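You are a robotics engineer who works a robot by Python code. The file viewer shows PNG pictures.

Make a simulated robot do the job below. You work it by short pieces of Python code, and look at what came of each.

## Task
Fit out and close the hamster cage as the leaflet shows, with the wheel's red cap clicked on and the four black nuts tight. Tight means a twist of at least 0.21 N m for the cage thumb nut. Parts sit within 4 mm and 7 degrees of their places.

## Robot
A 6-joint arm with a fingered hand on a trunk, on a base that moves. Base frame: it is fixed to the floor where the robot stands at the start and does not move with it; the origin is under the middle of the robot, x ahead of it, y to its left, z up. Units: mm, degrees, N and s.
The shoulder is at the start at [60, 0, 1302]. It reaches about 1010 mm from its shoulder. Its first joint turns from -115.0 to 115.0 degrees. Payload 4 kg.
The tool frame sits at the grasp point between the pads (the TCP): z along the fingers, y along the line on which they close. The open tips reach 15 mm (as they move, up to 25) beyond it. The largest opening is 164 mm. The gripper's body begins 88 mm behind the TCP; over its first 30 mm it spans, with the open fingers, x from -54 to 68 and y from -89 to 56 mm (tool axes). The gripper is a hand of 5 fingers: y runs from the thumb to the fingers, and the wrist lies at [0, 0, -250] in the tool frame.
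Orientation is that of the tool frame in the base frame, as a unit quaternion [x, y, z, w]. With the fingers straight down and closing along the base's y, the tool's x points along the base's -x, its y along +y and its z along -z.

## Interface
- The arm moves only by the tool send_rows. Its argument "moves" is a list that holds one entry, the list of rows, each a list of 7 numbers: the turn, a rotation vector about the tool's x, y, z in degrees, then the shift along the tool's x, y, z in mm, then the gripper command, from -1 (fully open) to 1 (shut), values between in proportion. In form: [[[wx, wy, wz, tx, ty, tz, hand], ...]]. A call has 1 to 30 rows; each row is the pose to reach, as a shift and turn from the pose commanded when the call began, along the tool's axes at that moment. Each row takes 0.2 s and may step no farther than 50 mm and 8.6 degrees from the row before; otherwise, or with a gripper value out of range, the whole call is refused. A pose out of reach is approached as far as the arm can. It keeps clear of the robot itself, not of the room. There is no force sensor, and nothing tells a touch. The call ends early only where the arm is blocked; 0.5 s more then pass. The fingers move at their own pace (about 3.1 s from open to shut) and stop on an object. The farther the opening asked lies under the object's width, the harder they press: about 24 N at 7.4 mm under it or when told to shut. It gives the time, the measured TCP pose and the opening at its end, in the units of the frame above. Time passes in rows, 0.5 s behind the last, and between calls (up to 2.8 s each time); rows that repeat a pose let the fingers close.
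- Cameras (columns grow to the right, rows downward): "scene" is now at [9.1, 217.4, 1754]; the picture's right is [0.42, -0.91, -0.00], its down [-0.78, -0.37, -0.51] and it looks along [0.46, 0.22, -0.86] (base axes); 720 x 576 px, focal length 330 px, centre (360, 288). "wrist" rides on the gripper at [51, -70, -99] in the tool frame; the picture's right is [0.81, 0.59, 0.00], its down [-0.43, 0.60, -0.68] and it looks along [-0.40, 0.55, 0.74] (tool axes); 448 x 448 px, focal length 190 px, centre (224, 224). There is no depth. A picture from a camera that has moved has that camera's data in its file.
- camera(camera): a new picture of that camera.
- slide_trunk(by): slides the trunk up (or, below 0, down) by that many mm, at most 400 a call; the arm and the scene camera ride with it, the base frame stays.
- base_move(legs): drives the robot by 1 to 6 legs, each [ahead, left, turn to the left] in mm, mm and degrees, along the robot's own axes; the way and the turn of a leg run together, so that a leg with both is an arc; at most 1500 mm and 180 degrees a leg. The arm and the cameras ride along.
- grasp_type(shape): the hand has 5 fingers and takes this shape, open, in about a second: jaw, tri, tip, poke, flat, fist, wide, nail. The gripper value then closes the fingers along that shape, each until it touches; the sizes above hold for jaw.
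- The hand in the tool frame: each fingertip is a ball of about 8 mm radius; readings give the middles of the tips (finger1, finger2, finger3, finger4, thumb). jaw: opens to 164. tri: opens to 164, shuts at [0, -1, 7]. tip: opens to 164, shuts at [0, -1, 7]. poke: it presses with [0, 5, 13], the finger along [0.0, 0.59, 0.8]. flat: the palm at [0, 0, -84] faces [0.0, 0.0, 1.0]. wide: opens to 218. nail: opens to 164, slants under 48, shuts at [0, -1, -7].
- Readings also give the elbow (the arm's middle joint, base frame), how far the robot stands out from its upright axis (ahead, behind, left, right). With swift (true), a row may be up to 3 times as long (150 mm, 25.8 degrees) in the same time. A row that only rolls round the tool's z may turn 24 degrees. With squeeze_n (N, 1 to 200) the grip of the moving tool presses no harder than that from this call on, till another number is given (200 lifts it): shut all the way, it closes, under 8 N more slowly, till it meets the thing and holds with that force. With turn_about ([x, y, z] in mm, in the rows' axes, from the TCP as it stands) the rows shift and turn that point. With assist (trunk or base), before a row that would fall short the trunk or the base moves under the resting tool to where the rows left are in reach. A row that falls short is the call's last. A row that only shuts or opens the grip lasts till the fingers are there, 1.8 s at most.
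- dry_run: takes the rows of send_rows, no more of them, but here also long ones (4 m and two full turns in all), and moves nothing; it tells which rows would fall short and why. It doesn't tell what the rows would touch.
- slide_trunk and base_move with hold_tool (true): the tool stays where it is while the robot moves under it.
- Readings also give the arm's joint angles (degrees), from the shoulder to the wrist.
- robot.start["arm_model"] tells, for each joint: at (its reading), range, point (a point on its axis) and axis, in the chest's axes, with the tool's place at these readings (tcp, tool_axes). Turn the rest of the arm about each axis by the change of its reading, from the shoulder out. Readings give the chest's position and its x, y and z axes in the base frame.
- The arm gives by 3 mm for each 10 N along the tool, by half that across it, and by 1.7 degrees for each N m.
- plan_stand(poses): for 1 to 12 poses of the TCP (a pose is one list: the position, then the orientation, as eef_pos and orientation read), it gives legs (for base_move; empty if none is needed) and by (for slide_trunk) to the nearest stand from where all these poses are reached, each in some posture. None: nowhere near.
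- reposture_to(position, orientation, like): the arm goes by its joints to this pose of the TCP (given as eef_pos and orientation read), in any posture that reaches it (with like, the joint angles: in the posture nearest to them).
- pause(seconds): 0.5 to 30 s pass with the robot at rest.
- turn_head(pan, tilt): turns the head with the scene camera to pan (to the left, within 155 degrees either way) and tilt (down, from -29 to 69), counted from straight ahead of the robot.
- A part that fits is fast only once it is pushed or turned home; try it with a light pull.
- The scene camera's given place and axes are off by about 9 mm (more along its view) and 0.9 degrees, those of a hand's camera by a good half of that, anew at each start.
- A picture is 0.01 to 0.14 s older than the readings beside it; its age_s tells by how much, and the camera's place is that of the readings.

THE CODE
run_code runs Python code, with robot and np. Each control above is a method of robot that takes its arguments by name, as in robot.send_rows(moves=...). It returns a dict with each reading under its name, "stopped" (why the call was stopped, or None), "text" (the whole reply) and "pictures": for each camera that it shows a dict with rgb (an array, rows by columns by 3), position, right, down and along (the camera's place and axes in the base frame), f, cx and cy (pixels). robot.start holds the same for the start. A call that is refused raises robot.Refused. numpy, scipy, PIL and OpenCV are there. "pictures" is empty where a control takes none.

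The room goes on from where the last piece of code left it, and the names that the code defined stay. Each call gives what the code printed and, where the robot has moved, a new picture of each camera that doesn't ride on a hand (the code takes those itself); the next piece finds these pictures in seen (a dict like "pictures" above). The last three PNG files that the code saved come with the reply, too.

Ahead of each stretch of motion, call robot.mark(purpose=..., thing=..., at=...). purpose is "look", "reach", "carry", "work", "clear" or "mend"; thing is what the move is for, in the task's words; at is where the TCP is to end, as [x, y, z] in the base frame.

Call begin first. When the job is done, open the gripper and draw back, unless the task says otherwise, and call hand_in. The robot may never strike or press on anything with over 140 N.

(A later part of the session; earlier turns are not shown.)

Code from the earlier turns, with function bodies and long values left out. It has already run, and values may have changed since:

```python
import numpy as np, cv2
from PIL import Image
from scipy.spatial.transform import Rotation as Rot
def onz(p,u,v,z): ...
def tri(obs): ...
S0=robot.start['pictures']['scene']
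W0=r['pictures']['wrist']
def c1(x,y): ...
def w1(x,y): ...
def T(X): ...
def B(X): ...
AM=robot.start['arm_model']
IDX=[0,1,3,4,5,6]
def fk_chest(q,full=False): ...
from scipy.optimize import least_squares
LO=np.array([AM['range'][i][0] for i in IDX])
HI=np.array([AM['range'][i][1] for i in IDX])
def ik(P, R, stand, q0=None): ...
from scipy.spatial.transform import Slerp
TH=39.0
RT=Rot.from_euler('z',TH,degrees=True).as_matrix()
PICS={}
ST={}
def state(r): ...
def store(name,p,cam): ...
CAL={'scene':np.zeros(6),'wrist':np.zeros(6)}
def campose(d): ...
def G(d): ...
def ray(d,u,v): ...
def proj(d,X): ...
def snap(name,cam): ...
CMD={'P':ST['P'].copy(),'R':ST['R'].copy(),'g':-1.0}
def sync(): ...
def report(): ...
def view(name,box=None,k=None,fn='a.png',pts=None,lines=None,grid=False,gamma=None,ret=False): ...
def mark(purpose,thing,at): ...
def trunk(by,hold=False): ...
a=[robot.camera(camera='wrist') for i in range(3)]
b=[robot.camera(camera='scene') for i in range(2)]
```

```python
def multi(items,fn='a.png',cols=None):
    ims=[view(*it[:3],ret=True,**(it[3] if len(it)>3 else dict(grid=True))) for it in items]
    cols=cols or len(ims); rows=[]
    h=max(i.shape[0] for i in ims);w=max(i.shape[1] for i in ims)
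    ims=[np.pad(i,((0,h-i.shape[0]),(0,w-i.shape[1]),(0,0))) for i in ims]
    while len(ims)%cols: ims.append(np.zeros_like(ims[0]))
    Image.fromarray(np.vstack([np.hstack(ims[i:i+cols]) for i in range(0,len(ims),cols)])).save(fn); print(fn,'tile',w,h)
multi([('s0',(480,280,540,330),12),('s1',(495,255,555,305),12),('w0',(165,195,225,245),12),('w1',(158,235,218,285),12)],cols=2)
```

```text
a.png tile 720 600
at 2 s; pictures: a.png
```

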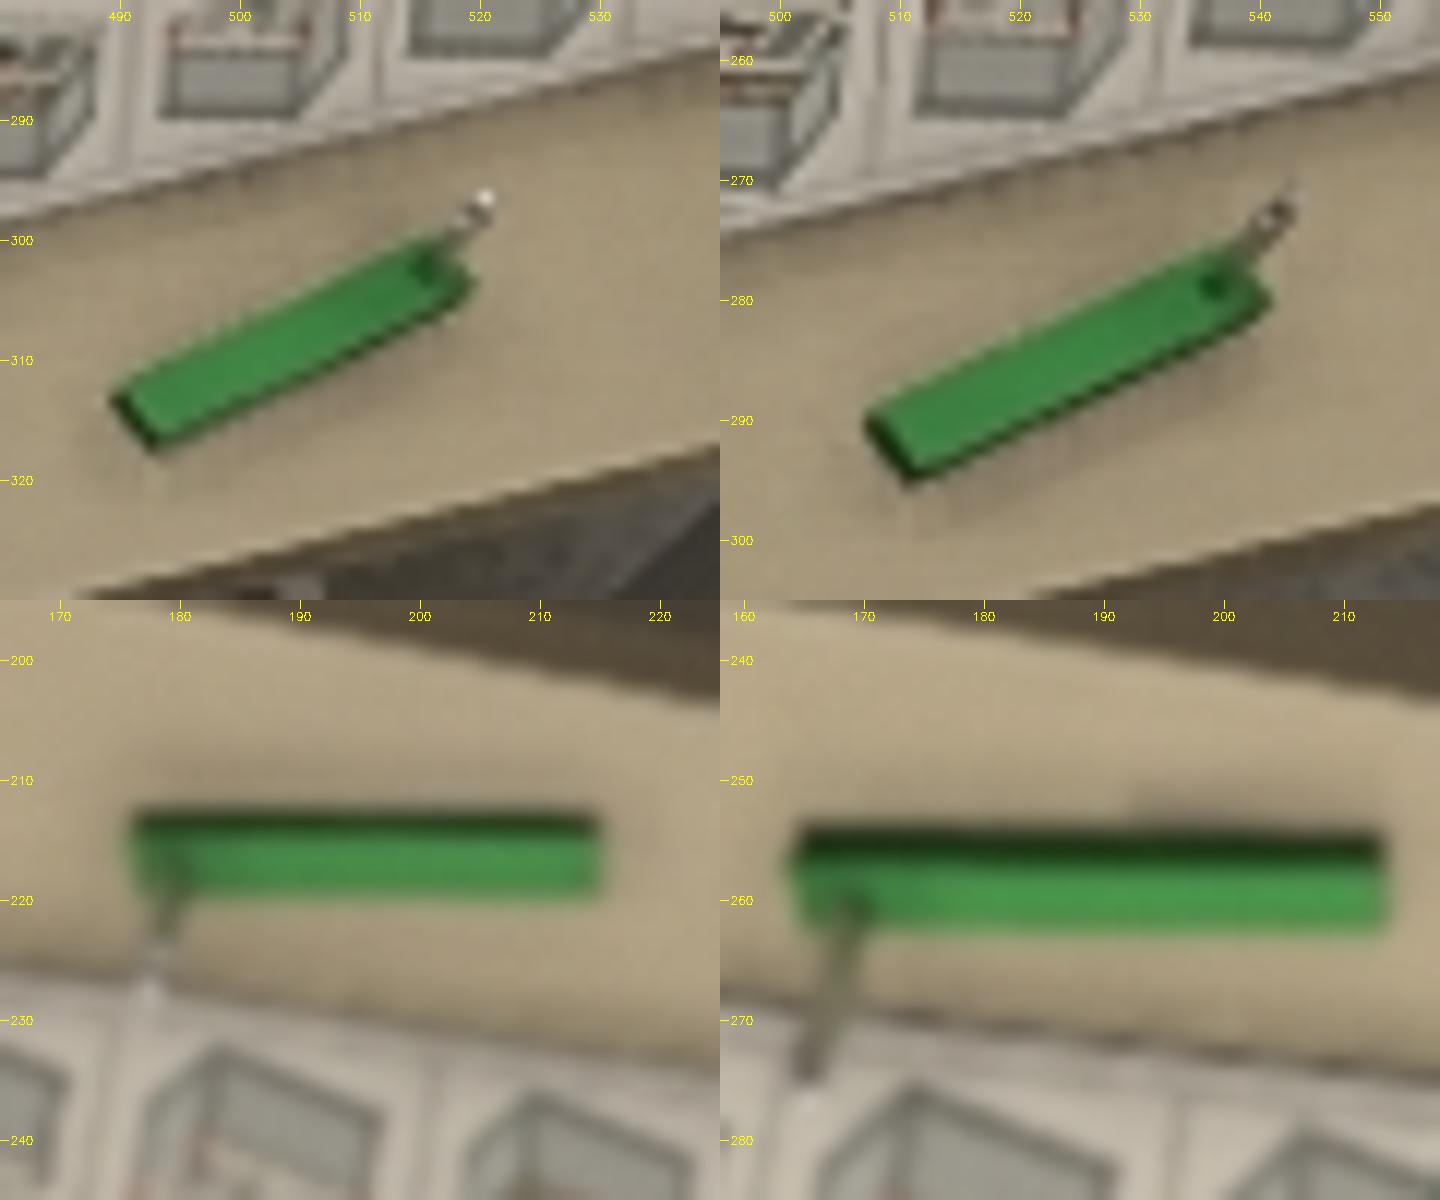

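```python
def c2(x,y): return (140+x/3,90+y/3)
OBS={
 'g_foot_front':[('s0',493.8,317.0),('s1',511.5,294.5),('w0',215.3,215.2),('w1',213.8,257.4)],
 'g_foot_back':[('s0',490.3,312.3),('s1',508.2,289.0),('w0',215.3,219.8),('w1',213.7,262.6)],
 'g_top_front':[('s0',519.6,303.7),('s1',541.0,279.5),('w0',175.6,214.5),('w1',163.6,256.6)],
 'g_pin_tip':[('s0',520.6,296.3),('s1',542.8,270.8),('w0',177.4,228.0),('w1',165.0,277.0)],
 'leafTL':[('s0',*c1(1162,266)),('s1',*c2(1043,258))],
 'leafTR':[('s0',*c1(1647,170)),('s1',*c2(1457,181)),('w0',*w1(108,832))],
 'leafBL':[('s0',*c1(1148,603)),('s1',*c2(1024,561)),('w0',*w1(573,589))],
 'leafBR':[('s0',*c1(1580,503)),('s1',*c2(1385,480)),('w1',*w1(126,641))],
 'tabFR':[('s0',*c1(1676,608)),('s1',*c2(1471,568)),('w0',*w1(151,433)),('w1',*w1(24,531))],
 'tabFL':[('s0',*c1(50,997)),('s1',*c2(81,887))],
 'cageFR':[('s0',*c1(1090,698)),('s1',*c2(976,636)),('w0',*w1(654,560)),('w1',*w1(676,663))],
}
for n,o in OBS.items():
    X,res=tri(o); print(n,X,np.array(res).ravel())
```

```text
g_foot_front [ 501.41 -381.41  771.31] [ 0.4 -2.1  0.8 -2.3  1.9 -4.1  1.7 -0.2]
g_foot_back [ 519.07 -378.1   771.65] [ 0.7 -1.9  0.3 -1.7  1.5 -3.4  1.4 -0. ]
g_top_front [ 521.02 -481.88  778.81] [ 0.5 -1.4  0.3 -1.2  1.7 -3.8  0.4  1.4]
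g_pin_tip [ 528.08 -470.1   819.41] [ 0.3 -1.   0.2 -1.3  1.4 -3.7  0.1  1.9]
leafTL [ 725.94 -318.44 1019.52] [ 0.1  0.1 -0.2 -0.1]
leafTR [ 717.14 -705.36 1029.35] [-1.9  1.3 -2.2  1.1 -6.5  3.7]
leafBL [ 578.42 -321.51  765.47] [ 0.5 -1.1  0.1 -1.2  1.5 -2. ]
leafBR [ 563.63 -699.68  791.18] [-2.   1.  -1.4  0.4 -7.1  2. ]
tabFR [ 453.13 -715.67  798.43] [-1.6  0.2 -0.7 -1.7  2.9 -4.9 -9.5  3.4]
tabFL [465.9  588.01 759.21] [ 0.2 -0.2 -0.2  0.3]
cageFR [ 515.19 -245.53  755.68] [ 0.5 -2.3  0.1 -1.4  0.8 -3.   2.1 -0.4]
at 2 s; pictures: none, as the robot has not moved
```

```python
MOUNT={'t':np.array([51.,-70.4,-99.]),'R':Rot.from_rotvec([-41.19,-13.54,34.22],degrees=True).as_matrix()}
MLOG=[]
def Rz(a): return Rot.from_euler('z',a,degrees=True).as_matrix()
def Rx(a): return Rot.from_euler('x',a,degrees=True).as_matrix()
def Ry(a): return Rot.from_euler('y',a,degrees=True).as_matrix()
def frame(y,z):
    z=np.array(z,float);z/=np.linalg.norm(z);y=np.array(y,float);y-=z*(y@z);y/=np.linalg.norm(y)
    return np.stack([np.cross(y,z),y,z],1)
def down(yaw): return frame([np.cos(np.radians(yaw)),np.sin(np.radians(yaw)),0],[0,0,-1])   # yaw = direction of tool y
def gw(w): return float(np.clip(1-2*w/164.,-1,1))
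def toolpose(d):
    d=G(d);R=d['R0']@MOUNT['R'].T; return d['p0']-R@MOUNT['t'],R
NP=[2]
def after(r,pics=True):
    state(r); n=NP[0]; NP[0]+=1
    w=snap('w%d'%n,'wrist')
    MLOG.append(np.r_[ST['R'].T@(w['p0']-ST['P']),Rot.from_matrix(ST['R'].T@w['R0']).as_rotvec(degrees=True)])
    ST['P'],ST['R']=toolpose(w); w['P'],w['R']=ST['P'].copy(),ST['R'].copy()
    snap('s%d'%n,'scene'); print('pic',n,end=' '); report(); return n
def stand_now(): 
    return (ST['chest'][0],ST['chest'][1],np.degrees(np.arctan2(ST['chestR'][1,0],ST['chestR'][0,0])),ST['chest'][2])
def plan(wps,v=40,w=7.5,blend=0,acc=2.0,start=None):
    # wps: list of (P,R,g[,vfactor]); None keeps the last. gives rows as absolute poses
    P,R,g=start if start else (CMD['P'],CMD['R'],CMD['g'])
    Ps=[np.array(P,float)];Rs=[R];gs=[g];ds=[0]
    for wp in wps:
        P=Ps[-1] if wp[0] is None else np.array(wp[0],float);R=Rs[-1] if wp[1] is None else wp[1];g=gs[-1] if len(wp)<3 or wp[2] is None else wp[2]
        k=wp[3] if len(wp)>3 else 1
        ang=np.degrees(Rot.from_matrix(R@Rs[-1].T).magnitude())
        ds.append(ds[-1]+max(np.linalg.norm(P-Ps[-1])/(v*k),ang/w,abs(g-gs[-1])/0.13,1e-3));Ps.append(P);Rs.append(R);gs.append(g)
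    L=ds[-1];a=min(acc,L);n=int(np.ceil(L+a));tt=np.arange(1,n+1)*(L+a)/n
    s=np.where(tt<a,tt**2/(2*a),np.where(tt<L,tt-a/2,L-(L+a-tt)**2/(2*a)));s=np.clip(s,0,L)
    sl=Slerp(ds,Rot.from_matrix(Rs));Ps=np.array(Ps);out=[]
    for x in s:
        b=min(blend,x,L-x);xs=np.clip(x+np.linspace(-b,b,9),0,L)
        out.append((np.array([np.interp(xs,ds,Ps[:,i]).mean() for i in range(3)]),sl(xs).mean().as_matrix(),float(np.interp(x,ds,gs))))
    return out
def torows(poses):
    return [[*map(float,Rot.from_matrix(CMD['R'].T@R).as_rotvec(degrees=True)),*map(float,CMD['R'].T@(P-CMD['P'])),float(np.clip(g,-1,1))] for P,R,g in poses]
def check(poses,stand=None,q=None,verbose=False):
    stand=stand or stand_now();q=ST['q'] if q is None else q;qs=[];es=[]
    for P,R,g in poses:
        q,e=ik(P,R,stand,q);qs.append(q);es.append(e)
        if verbose: print(P,q[IDX],round(e,1))
    qs=np.array(qs)[:,IDX];print(len(poses),'rows; max err %.1f'%max(es),'qmin',qs.min(0),'qmax',qs.max(0),'max step',np.abs(np.diff(qs,axis=0)).max() if len(qs)>1 else 0,'end',qs[-1]);return q
def run(poses,**kw):
    while poses:
        part,poses=poses[:30],poses[30:]
        r=robot.send_rows(moves=[torows(part)],**kw)
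        CMD['P'],CMD['R'],CMD['g']=part[-1][0].copy(),part[-1][1].copy(),part[-1][2]
        if r['stopped']: print(r['text']);break
    return after(r)
def go(wps,v=40,w=7.5,blend=0,acc=2.0,**kw): return run(plan(wps,v,w,blend,acc),**kw)
def grip(g,n=1,**kw): return run([(CMD['P'],CMD['R'],g)]*n,**kw)
def trunk(by,hold=False):
    r=robot.slide_trunk(by=by,hold_tool=True) if hold else robot.slide_trunk(by=by)
    if not hold: CMD['P']=CMD['P']+[0,0,by]
    return after(r)
CMD['P'],CMD['R']=toolpose('w1'); print(CMD, stand_now())
Rg=down(101)
pl=plan([([522,-468,885],Rg,gw(76))]);q=check(pl)
print(robot.dry_run(moves=[torows(pl)])['text'])
Rh=frame([0,0,-1],[1,0,0])
for z in (1150,1100,1050,1000,950):
    s=stand_now()[:3]+(z,)
    print(z,ik([522,-468,785],Rg,s,q),ik([700,4,855],Rh,s,[-40,40,0,120,0,-60,0]),ik([556,314,800],down(0),s))
```

```text
{'P': array([ 278.93, -422.88,  912.29]), 'R': array([[-0.78,  0.63, -0.  ],
       [ 0.63,  0.78,  0.  ],
       [ 0.  ,  0.  , -1.  ]]), 'g': -1.0} (np.float64(1.7135229261474663), np.float64(-0.744203723161222), np.float64(-39.0), np.float64(1150.5))
11 rows; max err 0.0 qmin [   3.16   23.77   77.15   -0.19   37.8  -143.15] qmax [  19.27   50.04  118.72   -0.02   52.88 -110.43] max step 5.799140318695237 end [   3.16   50.04   77.15   -0.02   52.88 -143.15]
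every row is in reach
fingertips at the last pose, as now bent (base frame): [[666.0, -118.0, 880.0], [609.0, -29.0, 879.0], [677.0, 53.0, 880.0], [775.0, 12.0, 880.0], [768.0, -93.0, 880.0]]
1150 (array([   3.17,   60.41,    0.  ,   74.26,   -0.03,   45.41, -143.15]), np.float64(1.805241119727266e-13)) (array([ -43.86,   63.76,    0.  ,  111.03,    3.46,  -81.  , -172.  ]), np.float64(32.26433758536227)) (array([-73.66,  55.67,   0.  ,  81.04,   0.09,  43.33,  34.59]), np.float64(3.3898332437807523e-13))
1100 (array([   3.16,   54.93,    0.  ,   76.26,   -0.03,   48.88, -143.15]), np.float64(1.7040374090906548e-13)) (array([ -43.56,   57.06,    0.  ,  115.8 ,    2.78,  -81.  , -172.  ]), np.float64(30.356876701757134)) (array([-73.65,  50.23,   0.  ,  82.63,   0.09,  47.17,  34.59]), np.float64(2.481327816856377e-13))
1050 (array([   3.16,   49.99,    0.  ,   77.15,   -0.02,   52.93, -143.15]), np.float64(1.6584704577356588e-13)) (array([ -43.12,   50.22,    0.  ,  119.86,    1.78,  -79.95, -172.  ]), np.float64(30.133471363676932)) (array([-73.65,  45.32,   0.  ,  83.17,   0.08,  51.55,  34.6 ]), np.float64(2.716592181616216e-13))
1000 (array([   3.16,   45.64,    0.  ,   76.94,   -0.02,   57.49, -143.15]), np.float64(1.4674331399741065e-13)) (array([ -42.33,   41.89,    0.  ,  123.47,   -0.07,  -75.05, -172.  ]), np.float64(30.356945488206446)) (array([-73.64,  40.98,   0.  ,  82.65,   0.08,  56.4 ,  34.6 ]), np.float64(2.2122504155539467e-13))
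950 (array([   3.16,   41.93,    0.  ,   75.63,   -0.02,   62.51, -143.15]), np.float64(2.722339164755154e-13)) (array([ -41.55,   33.63,    0.  ,  126.04,   -1.99,  -69.16, -172.  ]), np.float64(30.025158993686368)) (array([-73.64,  37.29,   0.  ,  81.07,   0.07,  61.68,  34.6 ]), np.float64(3.609156049155504e-13))
at 2 s; pictures: scene
```

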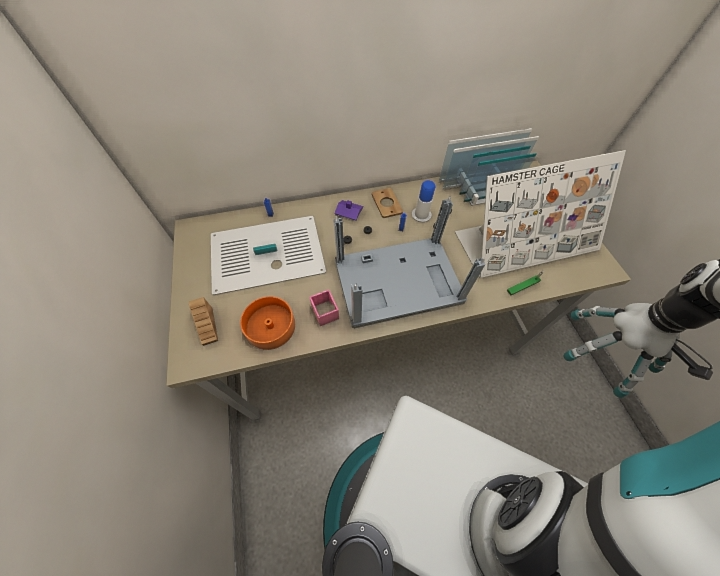

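```python
Rg=down(29)
def horiz(theta_up,z=(1,0,0)):
    # tool z along z; the tool direction at angle theta_up (from x toward y) points up
    return frame([0,0,-1],z)@Rz(-90-theta_up)
Rh=horiz(198); print(Rh@[np.cos(np.radians(198)),np.sin(np.radians(198)),0])
pl=plan([([518,-464,880],Rg,gw(76))]);q=check(pl)
for z in (1100,1050,1000): print(z,ik([700,4,855],Rh,stand_now()[:3]+(z,),[-40,40,0,120,0,-60,-100]))
mark('reach','green wheel stand',[518,-464,880])
n=run(pl); print(ST['tips'])
view('w%d'%n,None,2.5)
```

```text
[ 0. -0.  1.]
11 rows; max err 0.0 qmin [   3.13   23.77   78.7    -0.18   37.78 -108.54] qmax [ 19.28  49.65 118.74  -0.02  51.72 -71.12] max step 5.568683141655427 end [  3.13  49.65  78.7   -0.02  51.72 -71.12]
1100 (array([ -44.95,   57.14,    0.  ,  115.58,    6.07,  -81.  , -108.74]), np.float64(6.357508454073424))
1050 (array([ -44.93,   50.29,    0.  ,  119.66,    6.01,  -79.94, -109.02]), np.float64(1.2496748455367903e-10))
1000 (array([ -44.92,   42.12,    0.  ,  123.26,    6.12,  -75.4 , -109.51]), np.float64(9.522904968204814e-12))
pic 2 t 5.6 stopped None P [ 519.35 -464.76  882.8 ] err [ 1.35 -0.76  2.8 ] rot err [ 0.15 -0.21  0.11] w 76.0 q [  3.3  48.9   0.   79.4   0.2  51.5 -71.5] chest [   2.98   -0.61 1151.  ]
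[[ 44.6 -14.5   6.1]
 [ 26.5  37.    7.6]
 [-26.2  36.9   6.7]
 [-44.5 -14.2   6. ]
 [ -0.3 -45.8   7.1]]
a.png w2 box (0, 0, 448, 448) k 2.5
at 6 s; pictures: scene, a.png
```

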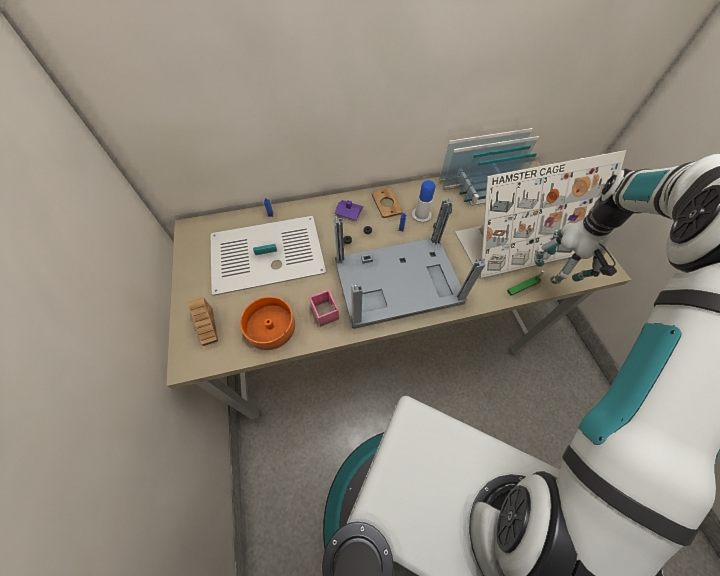

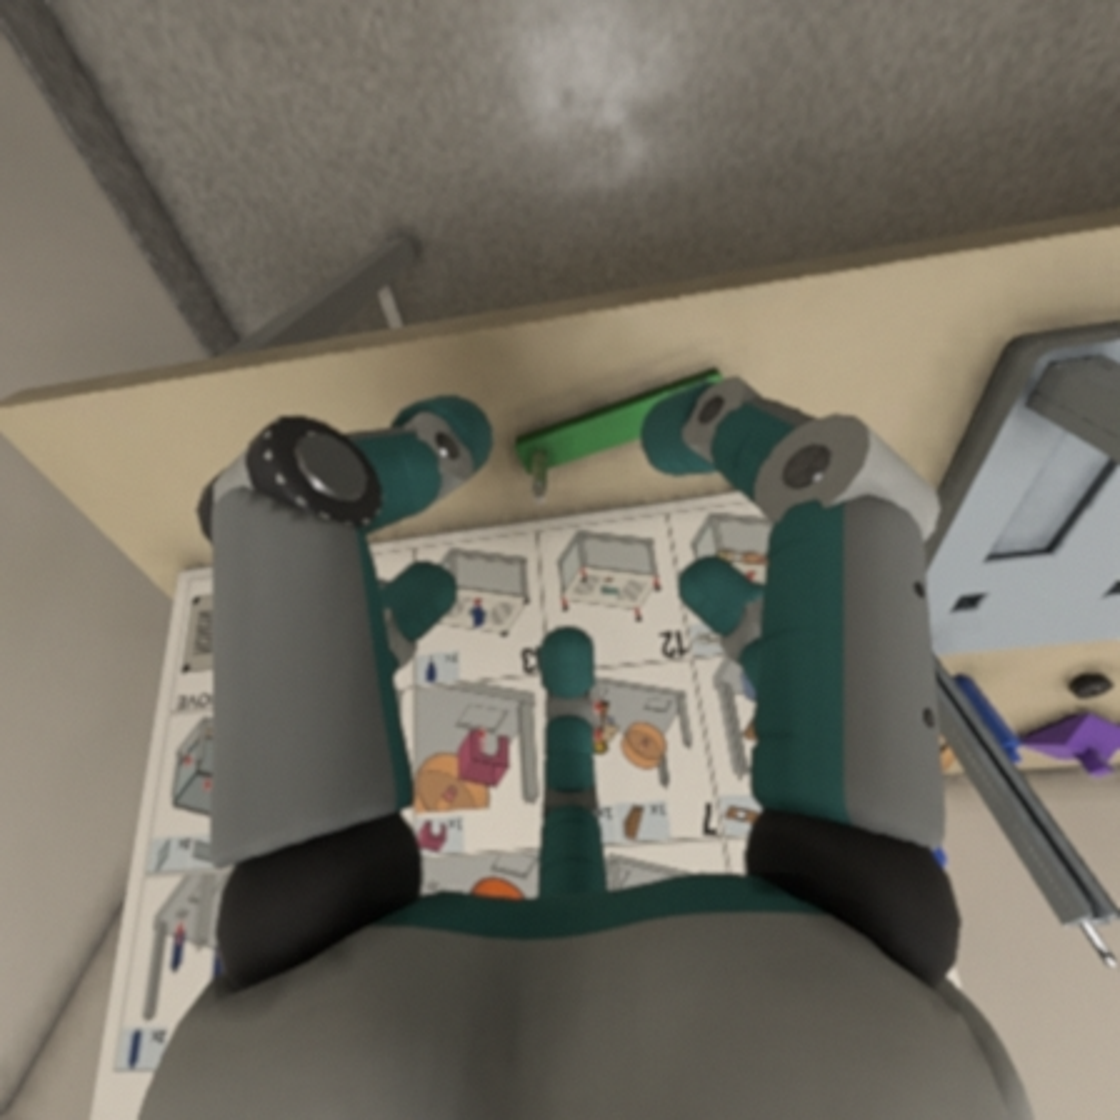

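```python
from scipy import ndimage as ndi
def fimg(d):
    d=G(d)
    if 'fl' not in d: d['fl']=[ndi.spline_filter((d['rgb'][...,c].astype(np.float32)),order=3).astype(np.float32) for c in range(3)]
    return d['fl']
def sample(d,uv):
    f=fimg(d);co=[uv[...,1].ravel()-.5,uv[...,0].ravel()-.5]
    return np.stack([ndi.map_coordinates(c,co,order=3,prefilter=False,mode='nearest').reshape(uv.shape[:-1]) for c in f],-1)
def edgesearch(d,uv,nrm,rng=3,pol=0,along=1.5,near=0.0):
    s=np.arange(-rng-1,rng+1.01,.25);tan=np.stack([-nrm[:,1],nrm[:,0]],1)
    pr=sum(sample(d,uv[:,None]+s[None,:,None]*nrm[:,None]+a*tan[:,None]) for a in np.linspace(-along,along,3))/3
    g=ndi.gaussian_filter1d(pr,1.5,axis=1,order=1)*4
    m=np.linalg.norm(g,axis=2)/np.sqrt(3)
    if np.any(pol): m=np.where(g.sum(2)*np.reshape(pol,(-1,1))<0,0,m)
    pk=(m>=np.roll(m,1,1))&(m>np.roll(m,-1,1));pk[:,:4]=0;pk[:,-4:]=0
    sc=np.where(pk,m*np.exp(-near*(s/rng)**2),0);i=np.clip(sc.argmax(1),1,len(s)-2);k=np.arange(len(uv))
    a,b,c=m[k,i-1],m[k,i],m[k,i+1];off=s[i]+.25*np.clip(.5*(a-c)/np.minimum(a-2*b+c,-1e-6),-1,1)
    return uv+off[:,None]*nrm,np.where(sc.max(1)>0,b,0)
def traceline(d,a,b,rng=3,pol=0,n=40):
    a=np.array(a,float);b=np.array(b,float);t=np.linspace(0,1,n)[:,None];u=(b-a)/np.linalg.norm(b-a);nr=np.array([-u[1],u[0]])
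    p,s=edgesearch(d,a+(b-a)*t,np.tile(nr,(n,1)),rng,pol);return p[s>2],((p-a)@nr),s
for d,a,b,pol in [('w2',(3,162),(445,91),1),('w1',(14,213),(445,283),1),('s1',(170,386),(625,280),-1),('s1',(175,220),(167,383),0),('w0',(45,333),(215,343),0)]:
    p,o,s=traceline(d,a,b,5,pol,25);print(d,np.round(o,1),np.round(s))
```

```text
w2 [ 0.8  0.7  0.6  0.5  0.5  0.3  0.4  0.2  0.6  0.2  0.5  0.5  0.3  0.4  0.  -0.2  0.1  0.1  0.1  0.  -0.2 -0.1 -0.2 -0.3 -0.1] [22. 23. 27. 27. 27. 26. 24. 20. 16. 10.  7. 10. 15. 23. 29. 28. 29. 32. 30. 31. 30. 32. 30. 31. 31.]
w1 [-1.  -1.2 -1.1 -1.3 -3.6  2.5  0.3  5.1 -2.  -2.3 -2.5 -2.5 -2.5 -2.9 -3.  -3.2 -3.2  2.7 -1.  -2.  -5.1 -3.9 -3.9 -4.2 -4.4] [31. 32. 33. 23.  1.  1.  1.  2. 39. 40. 40. 41. 41. 41. 41. 39. 41.  1.  0.  1.  0. 37. 39. 41. 38.]
s1 [-0.9 -1.  -0.8 -0.8 -0.7 -0.6 -0.5 -0.4 -0.3 -0.3 -0.1 -0.1  0.   0.1  0.1  0.2  0.3  0.4  0.5  0.5  0.6  0.7  0.8  0.8  0.9] [50. 53. 59. 58. 58. 54. 55. 63. 65. 68. 62. 64. 61. 65. 59. 61. 59. 61. 60. 61. 59. 53. 56. 49. 49.]
s1 [-0.5 -0.2  0.2  0.  -0.3 -0.2 -0.  -0.3 -0.2 -0.1 -0.4 -0.  -0.1 -0.2  0.2  0.  -0.1  0.3  0.1  0.2  0.3  0.   0.4  0.3  0.1] [ 4. 22. 30. 53. 19. 11. 16. 18. 10. 14. 15. 10. 16. 14. 16. 23. 17. 19. 22. 14. 21. 22. 18. 27. 22.]
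w0 [ 1.2  1.2  1.3  1.1  1.4  1.2 -0.5 -1.2  3.7  3.5  4.7  1.4 -1.8  0.1 -0.8 -1.   1.5 -3.1 -1.6 -1.6 -1.6 -2.2  1.1  1.5  1.2] [22. 21. 25. 22. 22.  9.  1.  1.  2.  2. 25. 24. 22.  2.  1.  1.  1. 23. 35. 31. 32. 28. 23. 23. 24.]
at 6 s; pictures: none, as the robot has not moved
```

```python
view('w2',(190,135,310,215),12,'a.png',grid=True)
view('s1',(325,190,495,335),8,'b.png',grid=True)
view('w2',(358,115,448,400),5,'c.png',grid=True)
```

```text
a.png w2 box (190, 135, 310, 215) k 12
b.png s1 box (325, 190, 495, 335) k 8
c.png w2 box (358, 115, 448, 400) k 5
at 6 s; pictures: a.png, b.png, c.png
```

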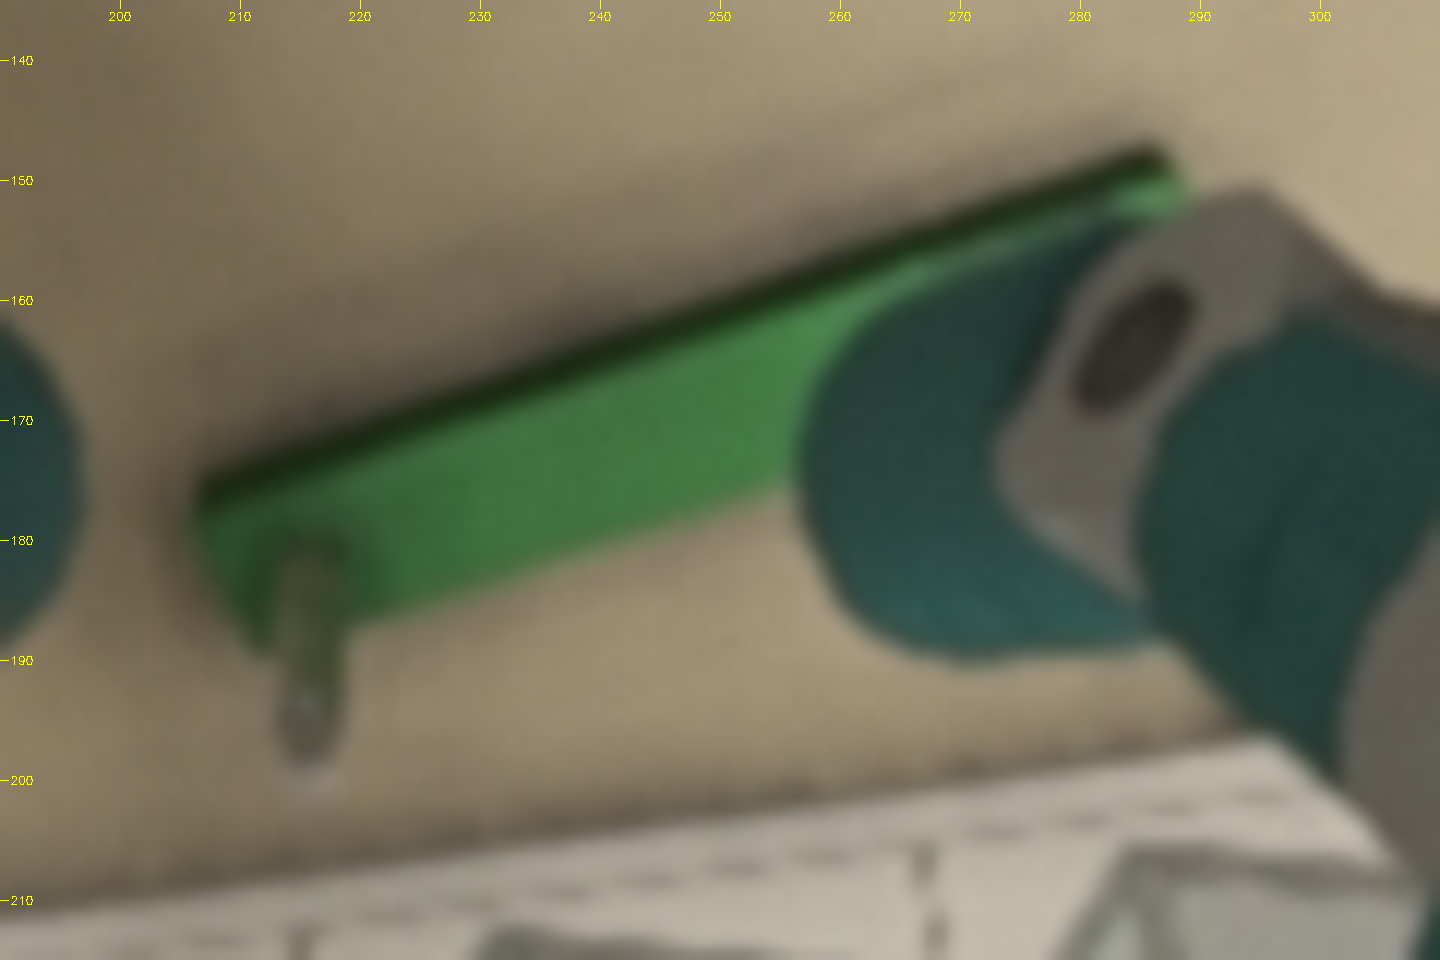

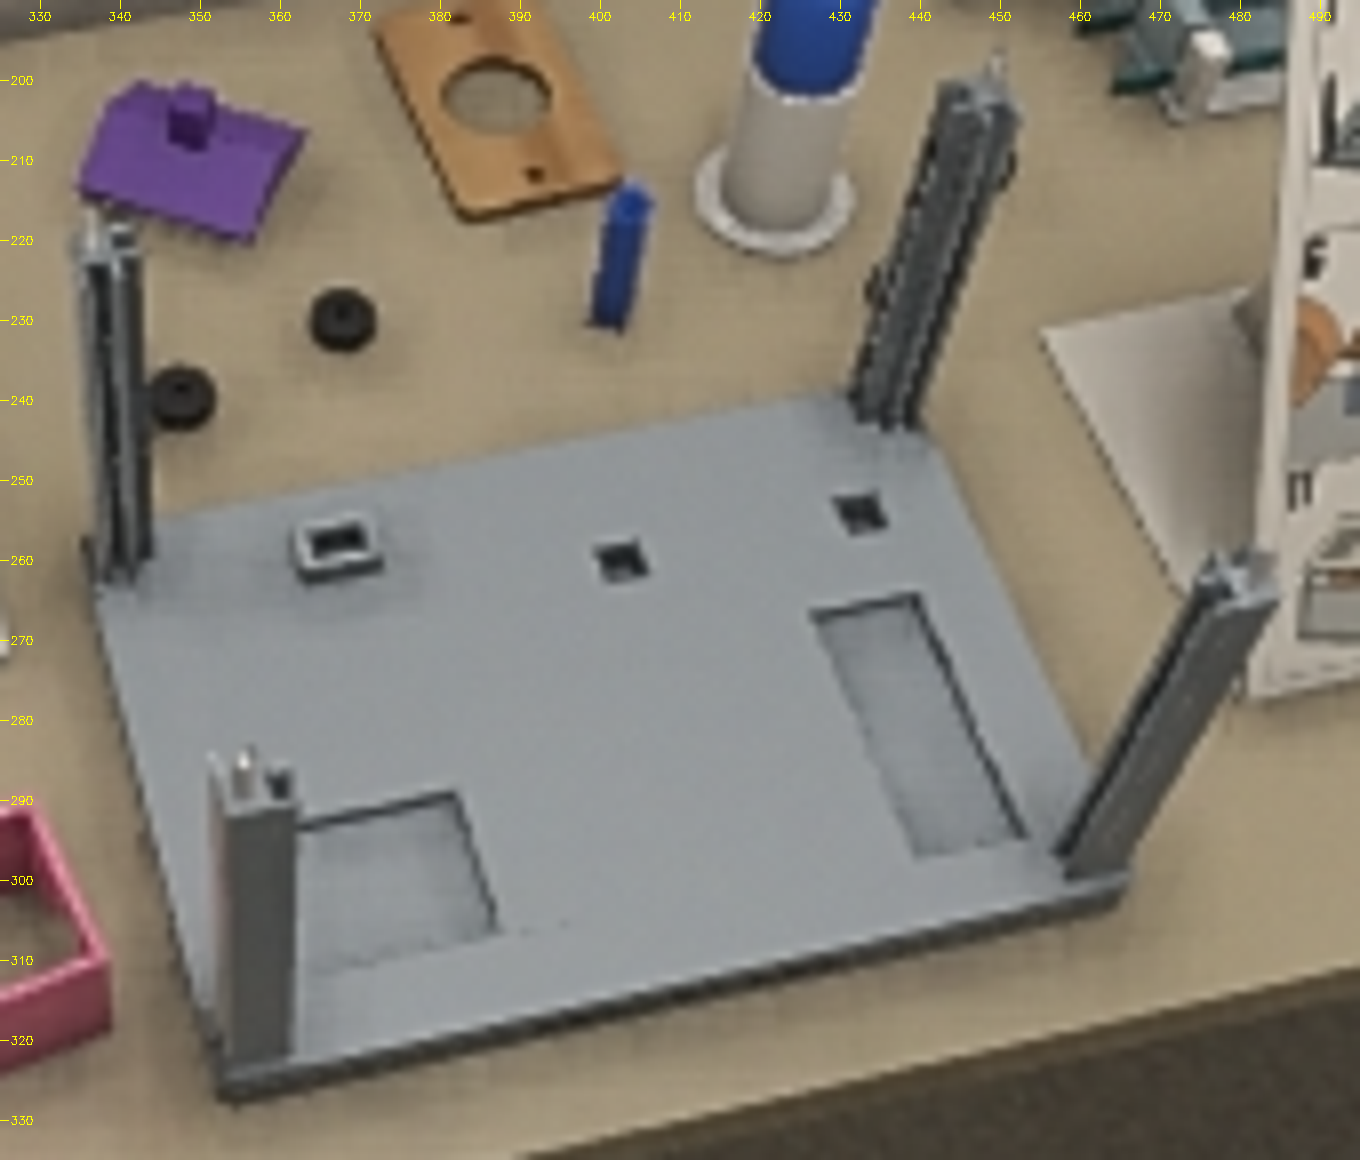

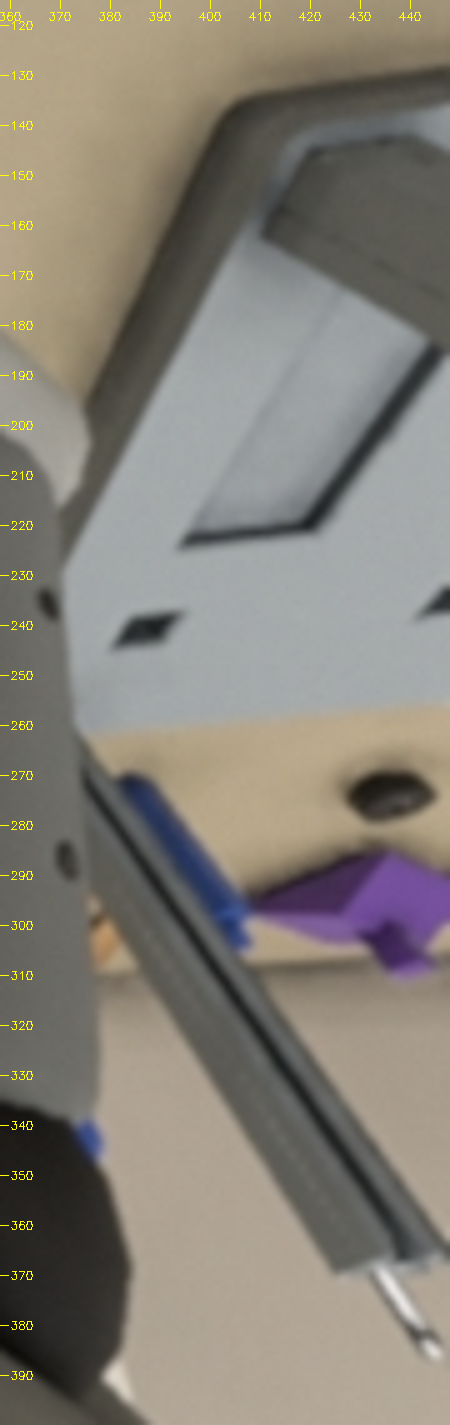

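```python
def b1(x,y): return (325+x/8,190+y/8)
def b0(x,y): return (320+x/8,205+y/8)
def cw(x,y): return (358+x/5,115+y/5)
OBS['g_top_front'].append(('w2',206.0,178.3)); OBS['g_foot_front'].append(('w2',288.5,149.0)); OBS['g_pin_tip'].append(('w2',216,200.3))
OBS['leafBR'].append(('w2',*w1(179,572)))
OBS['peg2c']=[('s1',*b1(860,513)),('s0',*b0(832,602)),('w2',*cw(148,630)),('w1',*w1(653,766)),('w0',*w1(637,661))]
OBS['rampBR']=[('s1',*b1(919,594)),('s0',*b0(884,675)),('w2',*cw(178,548))]
OBS['rampBL']=[('s1',*b1(808,611)),('s0',*b0(786,690)),('w2',*cw(319,531))]
OBS['nutA']=[('s1',*b1(343,320)),('s0',*b0(372,418)),('w2',*cw(391,796)),('w0',*w1(745,716))]
OBS['studBR']=[('s1',*b1(999,50)),('s0',*b0(943,225)),('w2',*cw(438,1358))]
OBS['pegtop']=[('s1',*b1(634,186)),('s0',*b0(631,308)),('w2',*cw(242,948))]
del OBS['cageFR']
def ba_points():
    names=list(OBS);X0=np.array([tri(OBS[n])[0] for n in names])
    def f(x):
        CAL['scene']=x[:6];CAL['wrist']=x[6:12];X=x[12:].reshape(-1,3)
        r=[proj(p,X[i])-[u,v] for i,n in enumerate(names) for p,u,v in OBS[n]]
        return np.r_[np.ravel(r)/0.4,x[:3]/6,x[3:6]/.6,x[6:9]/3.5,x[9:12]/.35]
    s=least_squares(f,np.r_[CAL['scene'],CAL['wrist'],X0.ravel()],loss='soft_l1',f_scale=2);f(s.x)
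    sd=np.sqrt(np.diag(np.linalg.inv(s.jac.T@s.jac)));print(CAL,sd[:12])
    for n in names:
        X,res=tri(OBS[n]);print(n,X,np.array(res).ravel())
ba_points()
tipsW=lambda d:G(d)['P']+G(d)['tips']@G(d)['R'].T
multi([('w2',(120,130,330,300),4,dict(pts=tipsW('w2'))),('s1',(550,290,690,410),6,dict(pts=tipsW('s1')))])
```

```text
{'scene': array([-1.89,  1.71, 12.77,  0.5 , -0.08, -1.28]), 'wrist': array([ -1.61,  -2.3 , -11.23,   0.23,  -0.54,   0.58])} [4.42 4.44 6.28 0.17 0.18 0.25 2.31 3.13 5.02 0.14 0.22 0.22]
g_foot_front [ 523.16 -388.16  754.18] [-0.2 -0.3  0.3 -0.3  0.3 -0.6 -0.1 -0.   0.4 -0.1]
g_foot_back [ 541.11 -384.46  755.07] [ 0.1 -0.2 -0.1  0.1  0.2 -0.1 -0.1  0. ]
g_top_front [ 550.46 -497.39  753.35] [ 0.1 -0.1 -0.2  0.5  0.1 -0.2 -0.2  0.4 -0.1  0.6]
g_pin_tip [ 556.78 -483.34  798.45] [ 0.1 -0.  -0.1 -0.   0.2 -0.2  0.   0.1 -0.3  0.4]
leafTL [ 751.09 -318.85 1010.14] [ 0.  0. -0. -0.]
leafTR [ 767.98 -740.71 1009.11] [ 0.6 -0.4 -0.3  0.5  0.4 -0.1]
leafBL [ 601.57 -327.11  748.75] [ 0.1  0.1 -0.1  0.1 -0.1  0.1]
leafBR [ 612.63 -745.1   753.48] [-0.4  0.  -0.6  0.2 -1.4  0.5 -0.4 -0.4]
tabFR [ 500.73 -782.56  739.94] [ 0.6  0.2 -0.1 -0.4  0.3  0.3  0.6 -0.4]
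tabFL [465.13 579.92 753.35] [-0.   0.   0.  -0.1]
peg2c [ 706.4  -203.43  763.4 ] [ 0.   0.1  0.1 -0.3  0.4 -0.2 -0.1 -0.2  0.1  0.1]
rampBR [ 664.69 -212.71  764.16] [ 0.  -0.1 -0.  -0.1  0.1 -0.3]
rampBL [ 666.73 -168.98  762.28] [ 0.1  0.1 -0.1  0.1 -0.2  0.5]
nutA [830.7  -18.45 767.58] [ -1.8   3.1  -1.5   3.1  21.2  -0.  -11.5   2.8]
studBR [ 755.37 -230.38  952.65] [-0.2  0.3  0.1 -0.2  0.1  0.1]
pegtop [ 842.57 -144.53  818.18] [-0.   0.1  0.1 -0.2  0.1 -0.3]
a.png tile 840 720
at 6 s; pictures: a.png
```

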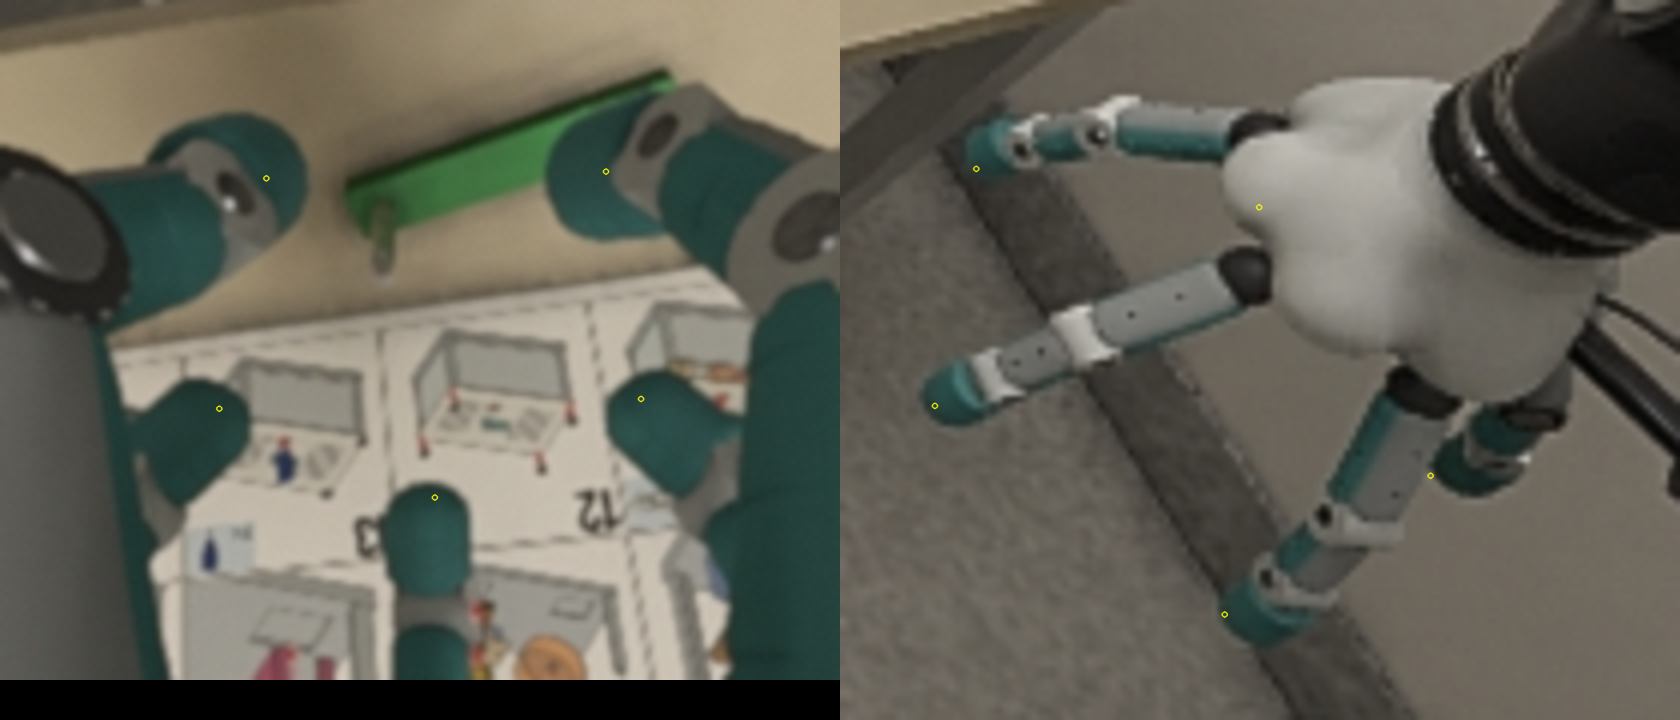

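```python
del OBS['nutA']
ANG=np.radians([-18,54,126,198,-90])
def idealtips(r,z=7): return np.c_[r*np.cos(ANG),r*np.sin(ANG),np.full(5,z)]
for n in ('w0','w1'):
    P_,R_=toolpose(n); PICS[n]['P'],PICS[n]['R']=P_,R_; PICS['s'+n[1:]]['P'],PICS['s'+n[1:]]['R']=P_,R_
KN=[]
def known(pic,r,i,u,v,sg): d=G(pic); KN.append((pic,d['P']+d['R']@idealtips(r)[i],u,v,sg))
for i,(x,y) in {2:(428,523),3:(198,430),1:(658,421),4:(240,180),0:(612,172)}.items(): known('w2',46,i,120+x/4,130+y/4,1.5)
for i,(x,y) in {2:(990,148),1:(952,393),0:(1258,612),4:(1470,463)}.items(): known('s1',90,i,550+(x-840)/6,290+y/6,.7)
def ba_points():
    names=list(OBS);X0=np.array([tri(OBS[n])[0] for n in names])
    def f(x):
        CAL['scene']=x[:6];CAL['wrist']=x[6:12];X=x[12:].reshape(-1,3)
        r=[proj(p,X[i])-[u,v] for i,n in enumerate(names) for p,u,v in OBS[n]]
        k=[(proj(p,X_)-[u,v])/sg for p,X_,u,v,sg in KN]
        return np.r_[np.ravel(r)/0.4,np.ravel(k),x[:3]/6,x[3:6]/.6,x[6:9]/3.5,x[9:12]/.35]
    s=least_squares(f,np.r_[CAL['scene'],CAL['wrist'],X0.ravel()],loss='soft_l1',f_scale=2);f(s.x)
    sd=np.sqrt(np.diag(np.linalg.inv(s.jac.T@s.jac)));print(CAL,sd[:12])
    for n in names:
        X,res=tri(OBS[n]);print(n,X,np.array(res).ravel())
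    print(np.array([proj(p,X_)-[u,v] for p,X_,u,v,sg in KN]).T)
ba_points()
view('s2',(520,200,630,300),10,'a.png',pts=tipsW('s2'),grid=True)
```

```text
{'scene': array([-2.42,  7.97, 21.62,  0.77, -0.14, -1.14]), 'wrist': array([ 0.  , -5.91, -1.51,  0.31, -0.76,  0.68])} [2.63 3.01 2.34 0.14 0.13 0.16 0.59 0.61 1.25 0.12 0.12 0.15]
g_foot_front [ 526.71 -387.64  744.  ] [-0.1 -0.3  0.2 -0.5  0.3 -0.6 -0.2 -0.   0.5 -0.6]
g_foot_back [ 544.42 -383.95  745.02] [ 0.2 -0.1 -0.2  0.   0.2 -0.1 -0.2  0. ]
g_top_front [ 553.78 -497.04  743.23] [ 0.2 -0.1 -0.4  0.4  0.1 -0.1 -0.3  0.4 -0.   0.3]
g_pin_tip [ 559.83 -482.86  788.67] [ 0.2  0.  -0.2 -0.2  0.2 -0.2 -0.1  0.1 -0.3 -0. ]
leafTL [ 754.64 -319.85 1000.12] [ 0.1  0.  -0.1 -0. ]
leafTR [ 769.55 -740.75 1000.07] [ 0.6 -0.3 -0.5  0.5  0.2  0. ]
leafBL [ 605.36 -326.98  738.36] [ 0.1  0.2 -0.2  0.  -0.1  0.2]
leafBR [ 615.48 -745.2   743.55] [-0.2  0.1 -0.6  0.1 -1.3  0.5 -0.2 -0.5]
tabFR [ 503.52 -782.74  729.39] [ 0.8  0.3 -0.1 -0.5  0.5  0.4  0.9 -0.6]
tabFL [471.8  583.72 738.58] [-0.1  0.1  0.1 -0.1]
peg2c [ 710.96 -203.54  752.77] [-0.1  0.1  0.1 -0.2  0.5 -0.3 -0.2 -0.2  0.   0.2]
rampBR [ 669.18 -212.84  753.71] [-0.  -0.2  0.  -0.1  0.1 -0.4]
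rampBL [ 671.4  -169.08  751.73] [ 0.   0.  -0.   0.2 -0.1  0.4]
studBR [ 759.53 -231.18  942.33] [-0.3  0.3  0.2 -0.2  0.1  0.2]
pegtop [ 848.08 -145.18  807.5 ] [-0.1  0.1  0.1 -0.2  0.1 -0.1]
[[ 0.36  1.7  -0.92  1.42 -0.88  1.49  1.36 -0.28 -1.14]
 [-0.08 -1.19  0.08  1.33  2.1   2.03  0.88 -0.53  0.63]]
a.png s2 box (520, 200, 630, 300) k 10
at 6 s; pictures: a.png
```

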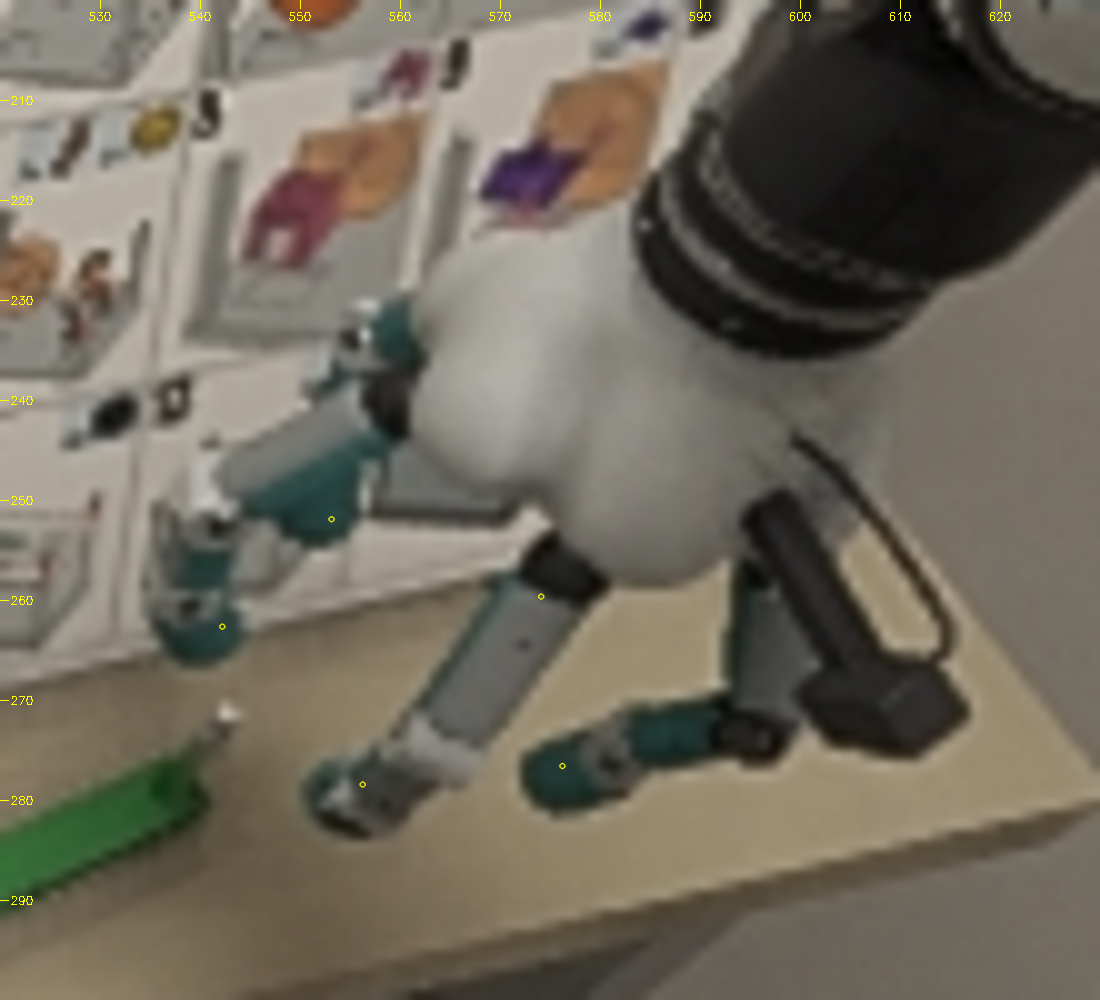

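```python
CAL={k:np.r_[v[:6],0,0,0] for k,v in CAL.items()}
def campose(d):
    if 'pose' in d: return d['pose']
    c=CAL[d['cam']]
    return d['p0']+d['R0']@c[:3], d['R0']@Rot.from_rotvec(np.radians(c[3:6])).as_matrix()
def intr(d): c=CAL[d['cam']]; return d['f']*(1+c[6]/100),d['cx']+c[7],d['cy']+c[8]
def ray(d,u,v):
    d=G(d);o,R=campose(d);f,cx,cy=intr(d);x=R@np.array([(u-cx)/f,(v-cy)/f,1]);return o,x/np.linalg.norm(x)
def proj(d,X):
    d=G(d);o,R=campose(d);x=(np.asarray(X,float)-o)@R;f,cx,cy=intr(d)
    return np.stack([cx+f*x[...,0]/x[...,2],cy+f*x[...,1]/x[...,2]],-1)
for i,(x,y) in {2:(318,505),1:(200,625),0:(345,797),4:(563,775)}.items(): known('s2',46,i,520+x/10,200+y/10,.7)
def ba_points(sf=2,sc=.01):
    names=list(OBS);X0=np.array([tri(OBS[n])[0] for n in names]);sg=np.array([6,6,12,.6,.6,.6,sf,sc,sc,3.5,3.5,6,.35,.35,.35,sf,sc,sc])
    def f(x):
        CAL['scene']=x[:9];CAL['wrist']=x[9:18];X=x[18:].reshape(-1,3)
        r=[proj(p,X[i])-[u,v] for i,n in enumerate(names) for p,u,v in OBS[n]]
        k=[(proj(p,X_)-[u,v])/s_ for p,X_,u,v,s_ in KN]
        return np.r_[np.ravel(r)/0.4,np.ravel(k),x[:18]/sg,(X[names.index('tabFR'),2]-X[names.index('tabFL'),2])/1]
    s=least_squares(f,np.r_[CAL['scene'],CAL['wrist'],X0.ravel()],loss='soft_l1',f_scale=2);f(s.x)
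    sd=np.sqrt(np.diag(np.linalg.inv(s.jac.T@s.jac)));print(CAL,sd[:18],s.cost)
    for n in names:
        X,res=tri(OBS[n]);print(n,X,np.array(res).ravel())
    print(np.array([proj(p,X_)-[u,v] for p,X_,u,v,sg in KN]).T)
ba_points()
```

```text
{'scene': array([-0.21,  7.73, 25.93,  0.8 , -0.21, -1.06, -0.64, -0.  ,  0.  ]), 'wrist': array([-0.84, -5.83, -0.23,  0.26, -0.57,  0.8 , -1.29,  0.  ,  0.  ])} [2.97 3.   5.01 0.14 0.19 0.17 0.8  0.01 0.01 0.65 0.61 1.77 0.12 0.16 0.15 0.67 0.01 0.01] 52.55913406219867
g_foot_front [ 525.24 -387.51  746.5 ] [-0.2 -0.2  0.2 -0.5  0.1 -0.5 -0.2 -0.   0.6 -0.8]
g_foot_back [ 542.79 -383.78  747.73] [ 0.2 -0.  -0.2  0.1  0.1  0.  -0.1  0. ]
g_top_front [ 552.29 -497.05  745.39] [ 0.1 -0.  -0.4  0.4  0.1 -0.  -0.2  0.4 -0.4  0.3]
g_pin_tip [ 558.37 -482.93  790.85] [ 0.1  0.1 -0.2 -0.2  0.2 -0.1  0.1  0.1 -0.5 -0. ]
leafTL [ 755.2  -322.24  999.88] [ 0.1  0.  -0.1 -0. ]
leafTR [ 767.7 -741.3 1001.7] [ 0.6 -0.3 -0.4  0.3  0.4 -0.1]
leafBL [ 603.23 -326.5   742.08] [ 0.1  0.3 -0.2  0.  -0.2  0.3]
leafBR [ 614.33 -746.04  744.57] [-0.3  0.1 -0.6  0.  -1.2  0.5 -0.7 -0.4]
tabFR [ 502.29 -783.62  730.02] [ 0.7  0.3 -0.1 -0.5  0.5  0.5  0.7 -0.7]
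tabFL [473.86 585.61 735.36] [-0.   0.1  0.1 -0.1]
peg2c [ 708.41 -203.2   757.36] [-0.1  0.   0.1 -0.1  0.9 -0.1 -0.2 -0.3 -0.2  0.1]
rampBR [ 667.2  -212.86  757.41] [-0.  -0.2  0.   0.   0.1 -0.3]
rampBL [ 669.41 -169.14  755.58] [-0.   0.  -0.   0.2 -0.2  0.5]
studBR [ 757.83 -231.78  944.94] [-0.3  0.2  0.2 -0.1  0.1  0.2]
pegtop [ 845.14 -145.23  812.25] [-0.1  0.1  0.1 -0.1  0.1 -0.1]
[[ 0.7   2.31 -0.79  2.09 -0.34  1.02  0.98 -0.49 -1.34  0.73  1.54  1.08 -0.6 ]
 [-0.55 -1.4  -0.39  1.13  1.79  1.97  0.87 -0.52  0.54  1.26  0.09 -1.35 -0.87]]
at 6 s; pictures: none, as the robot has not moved
```

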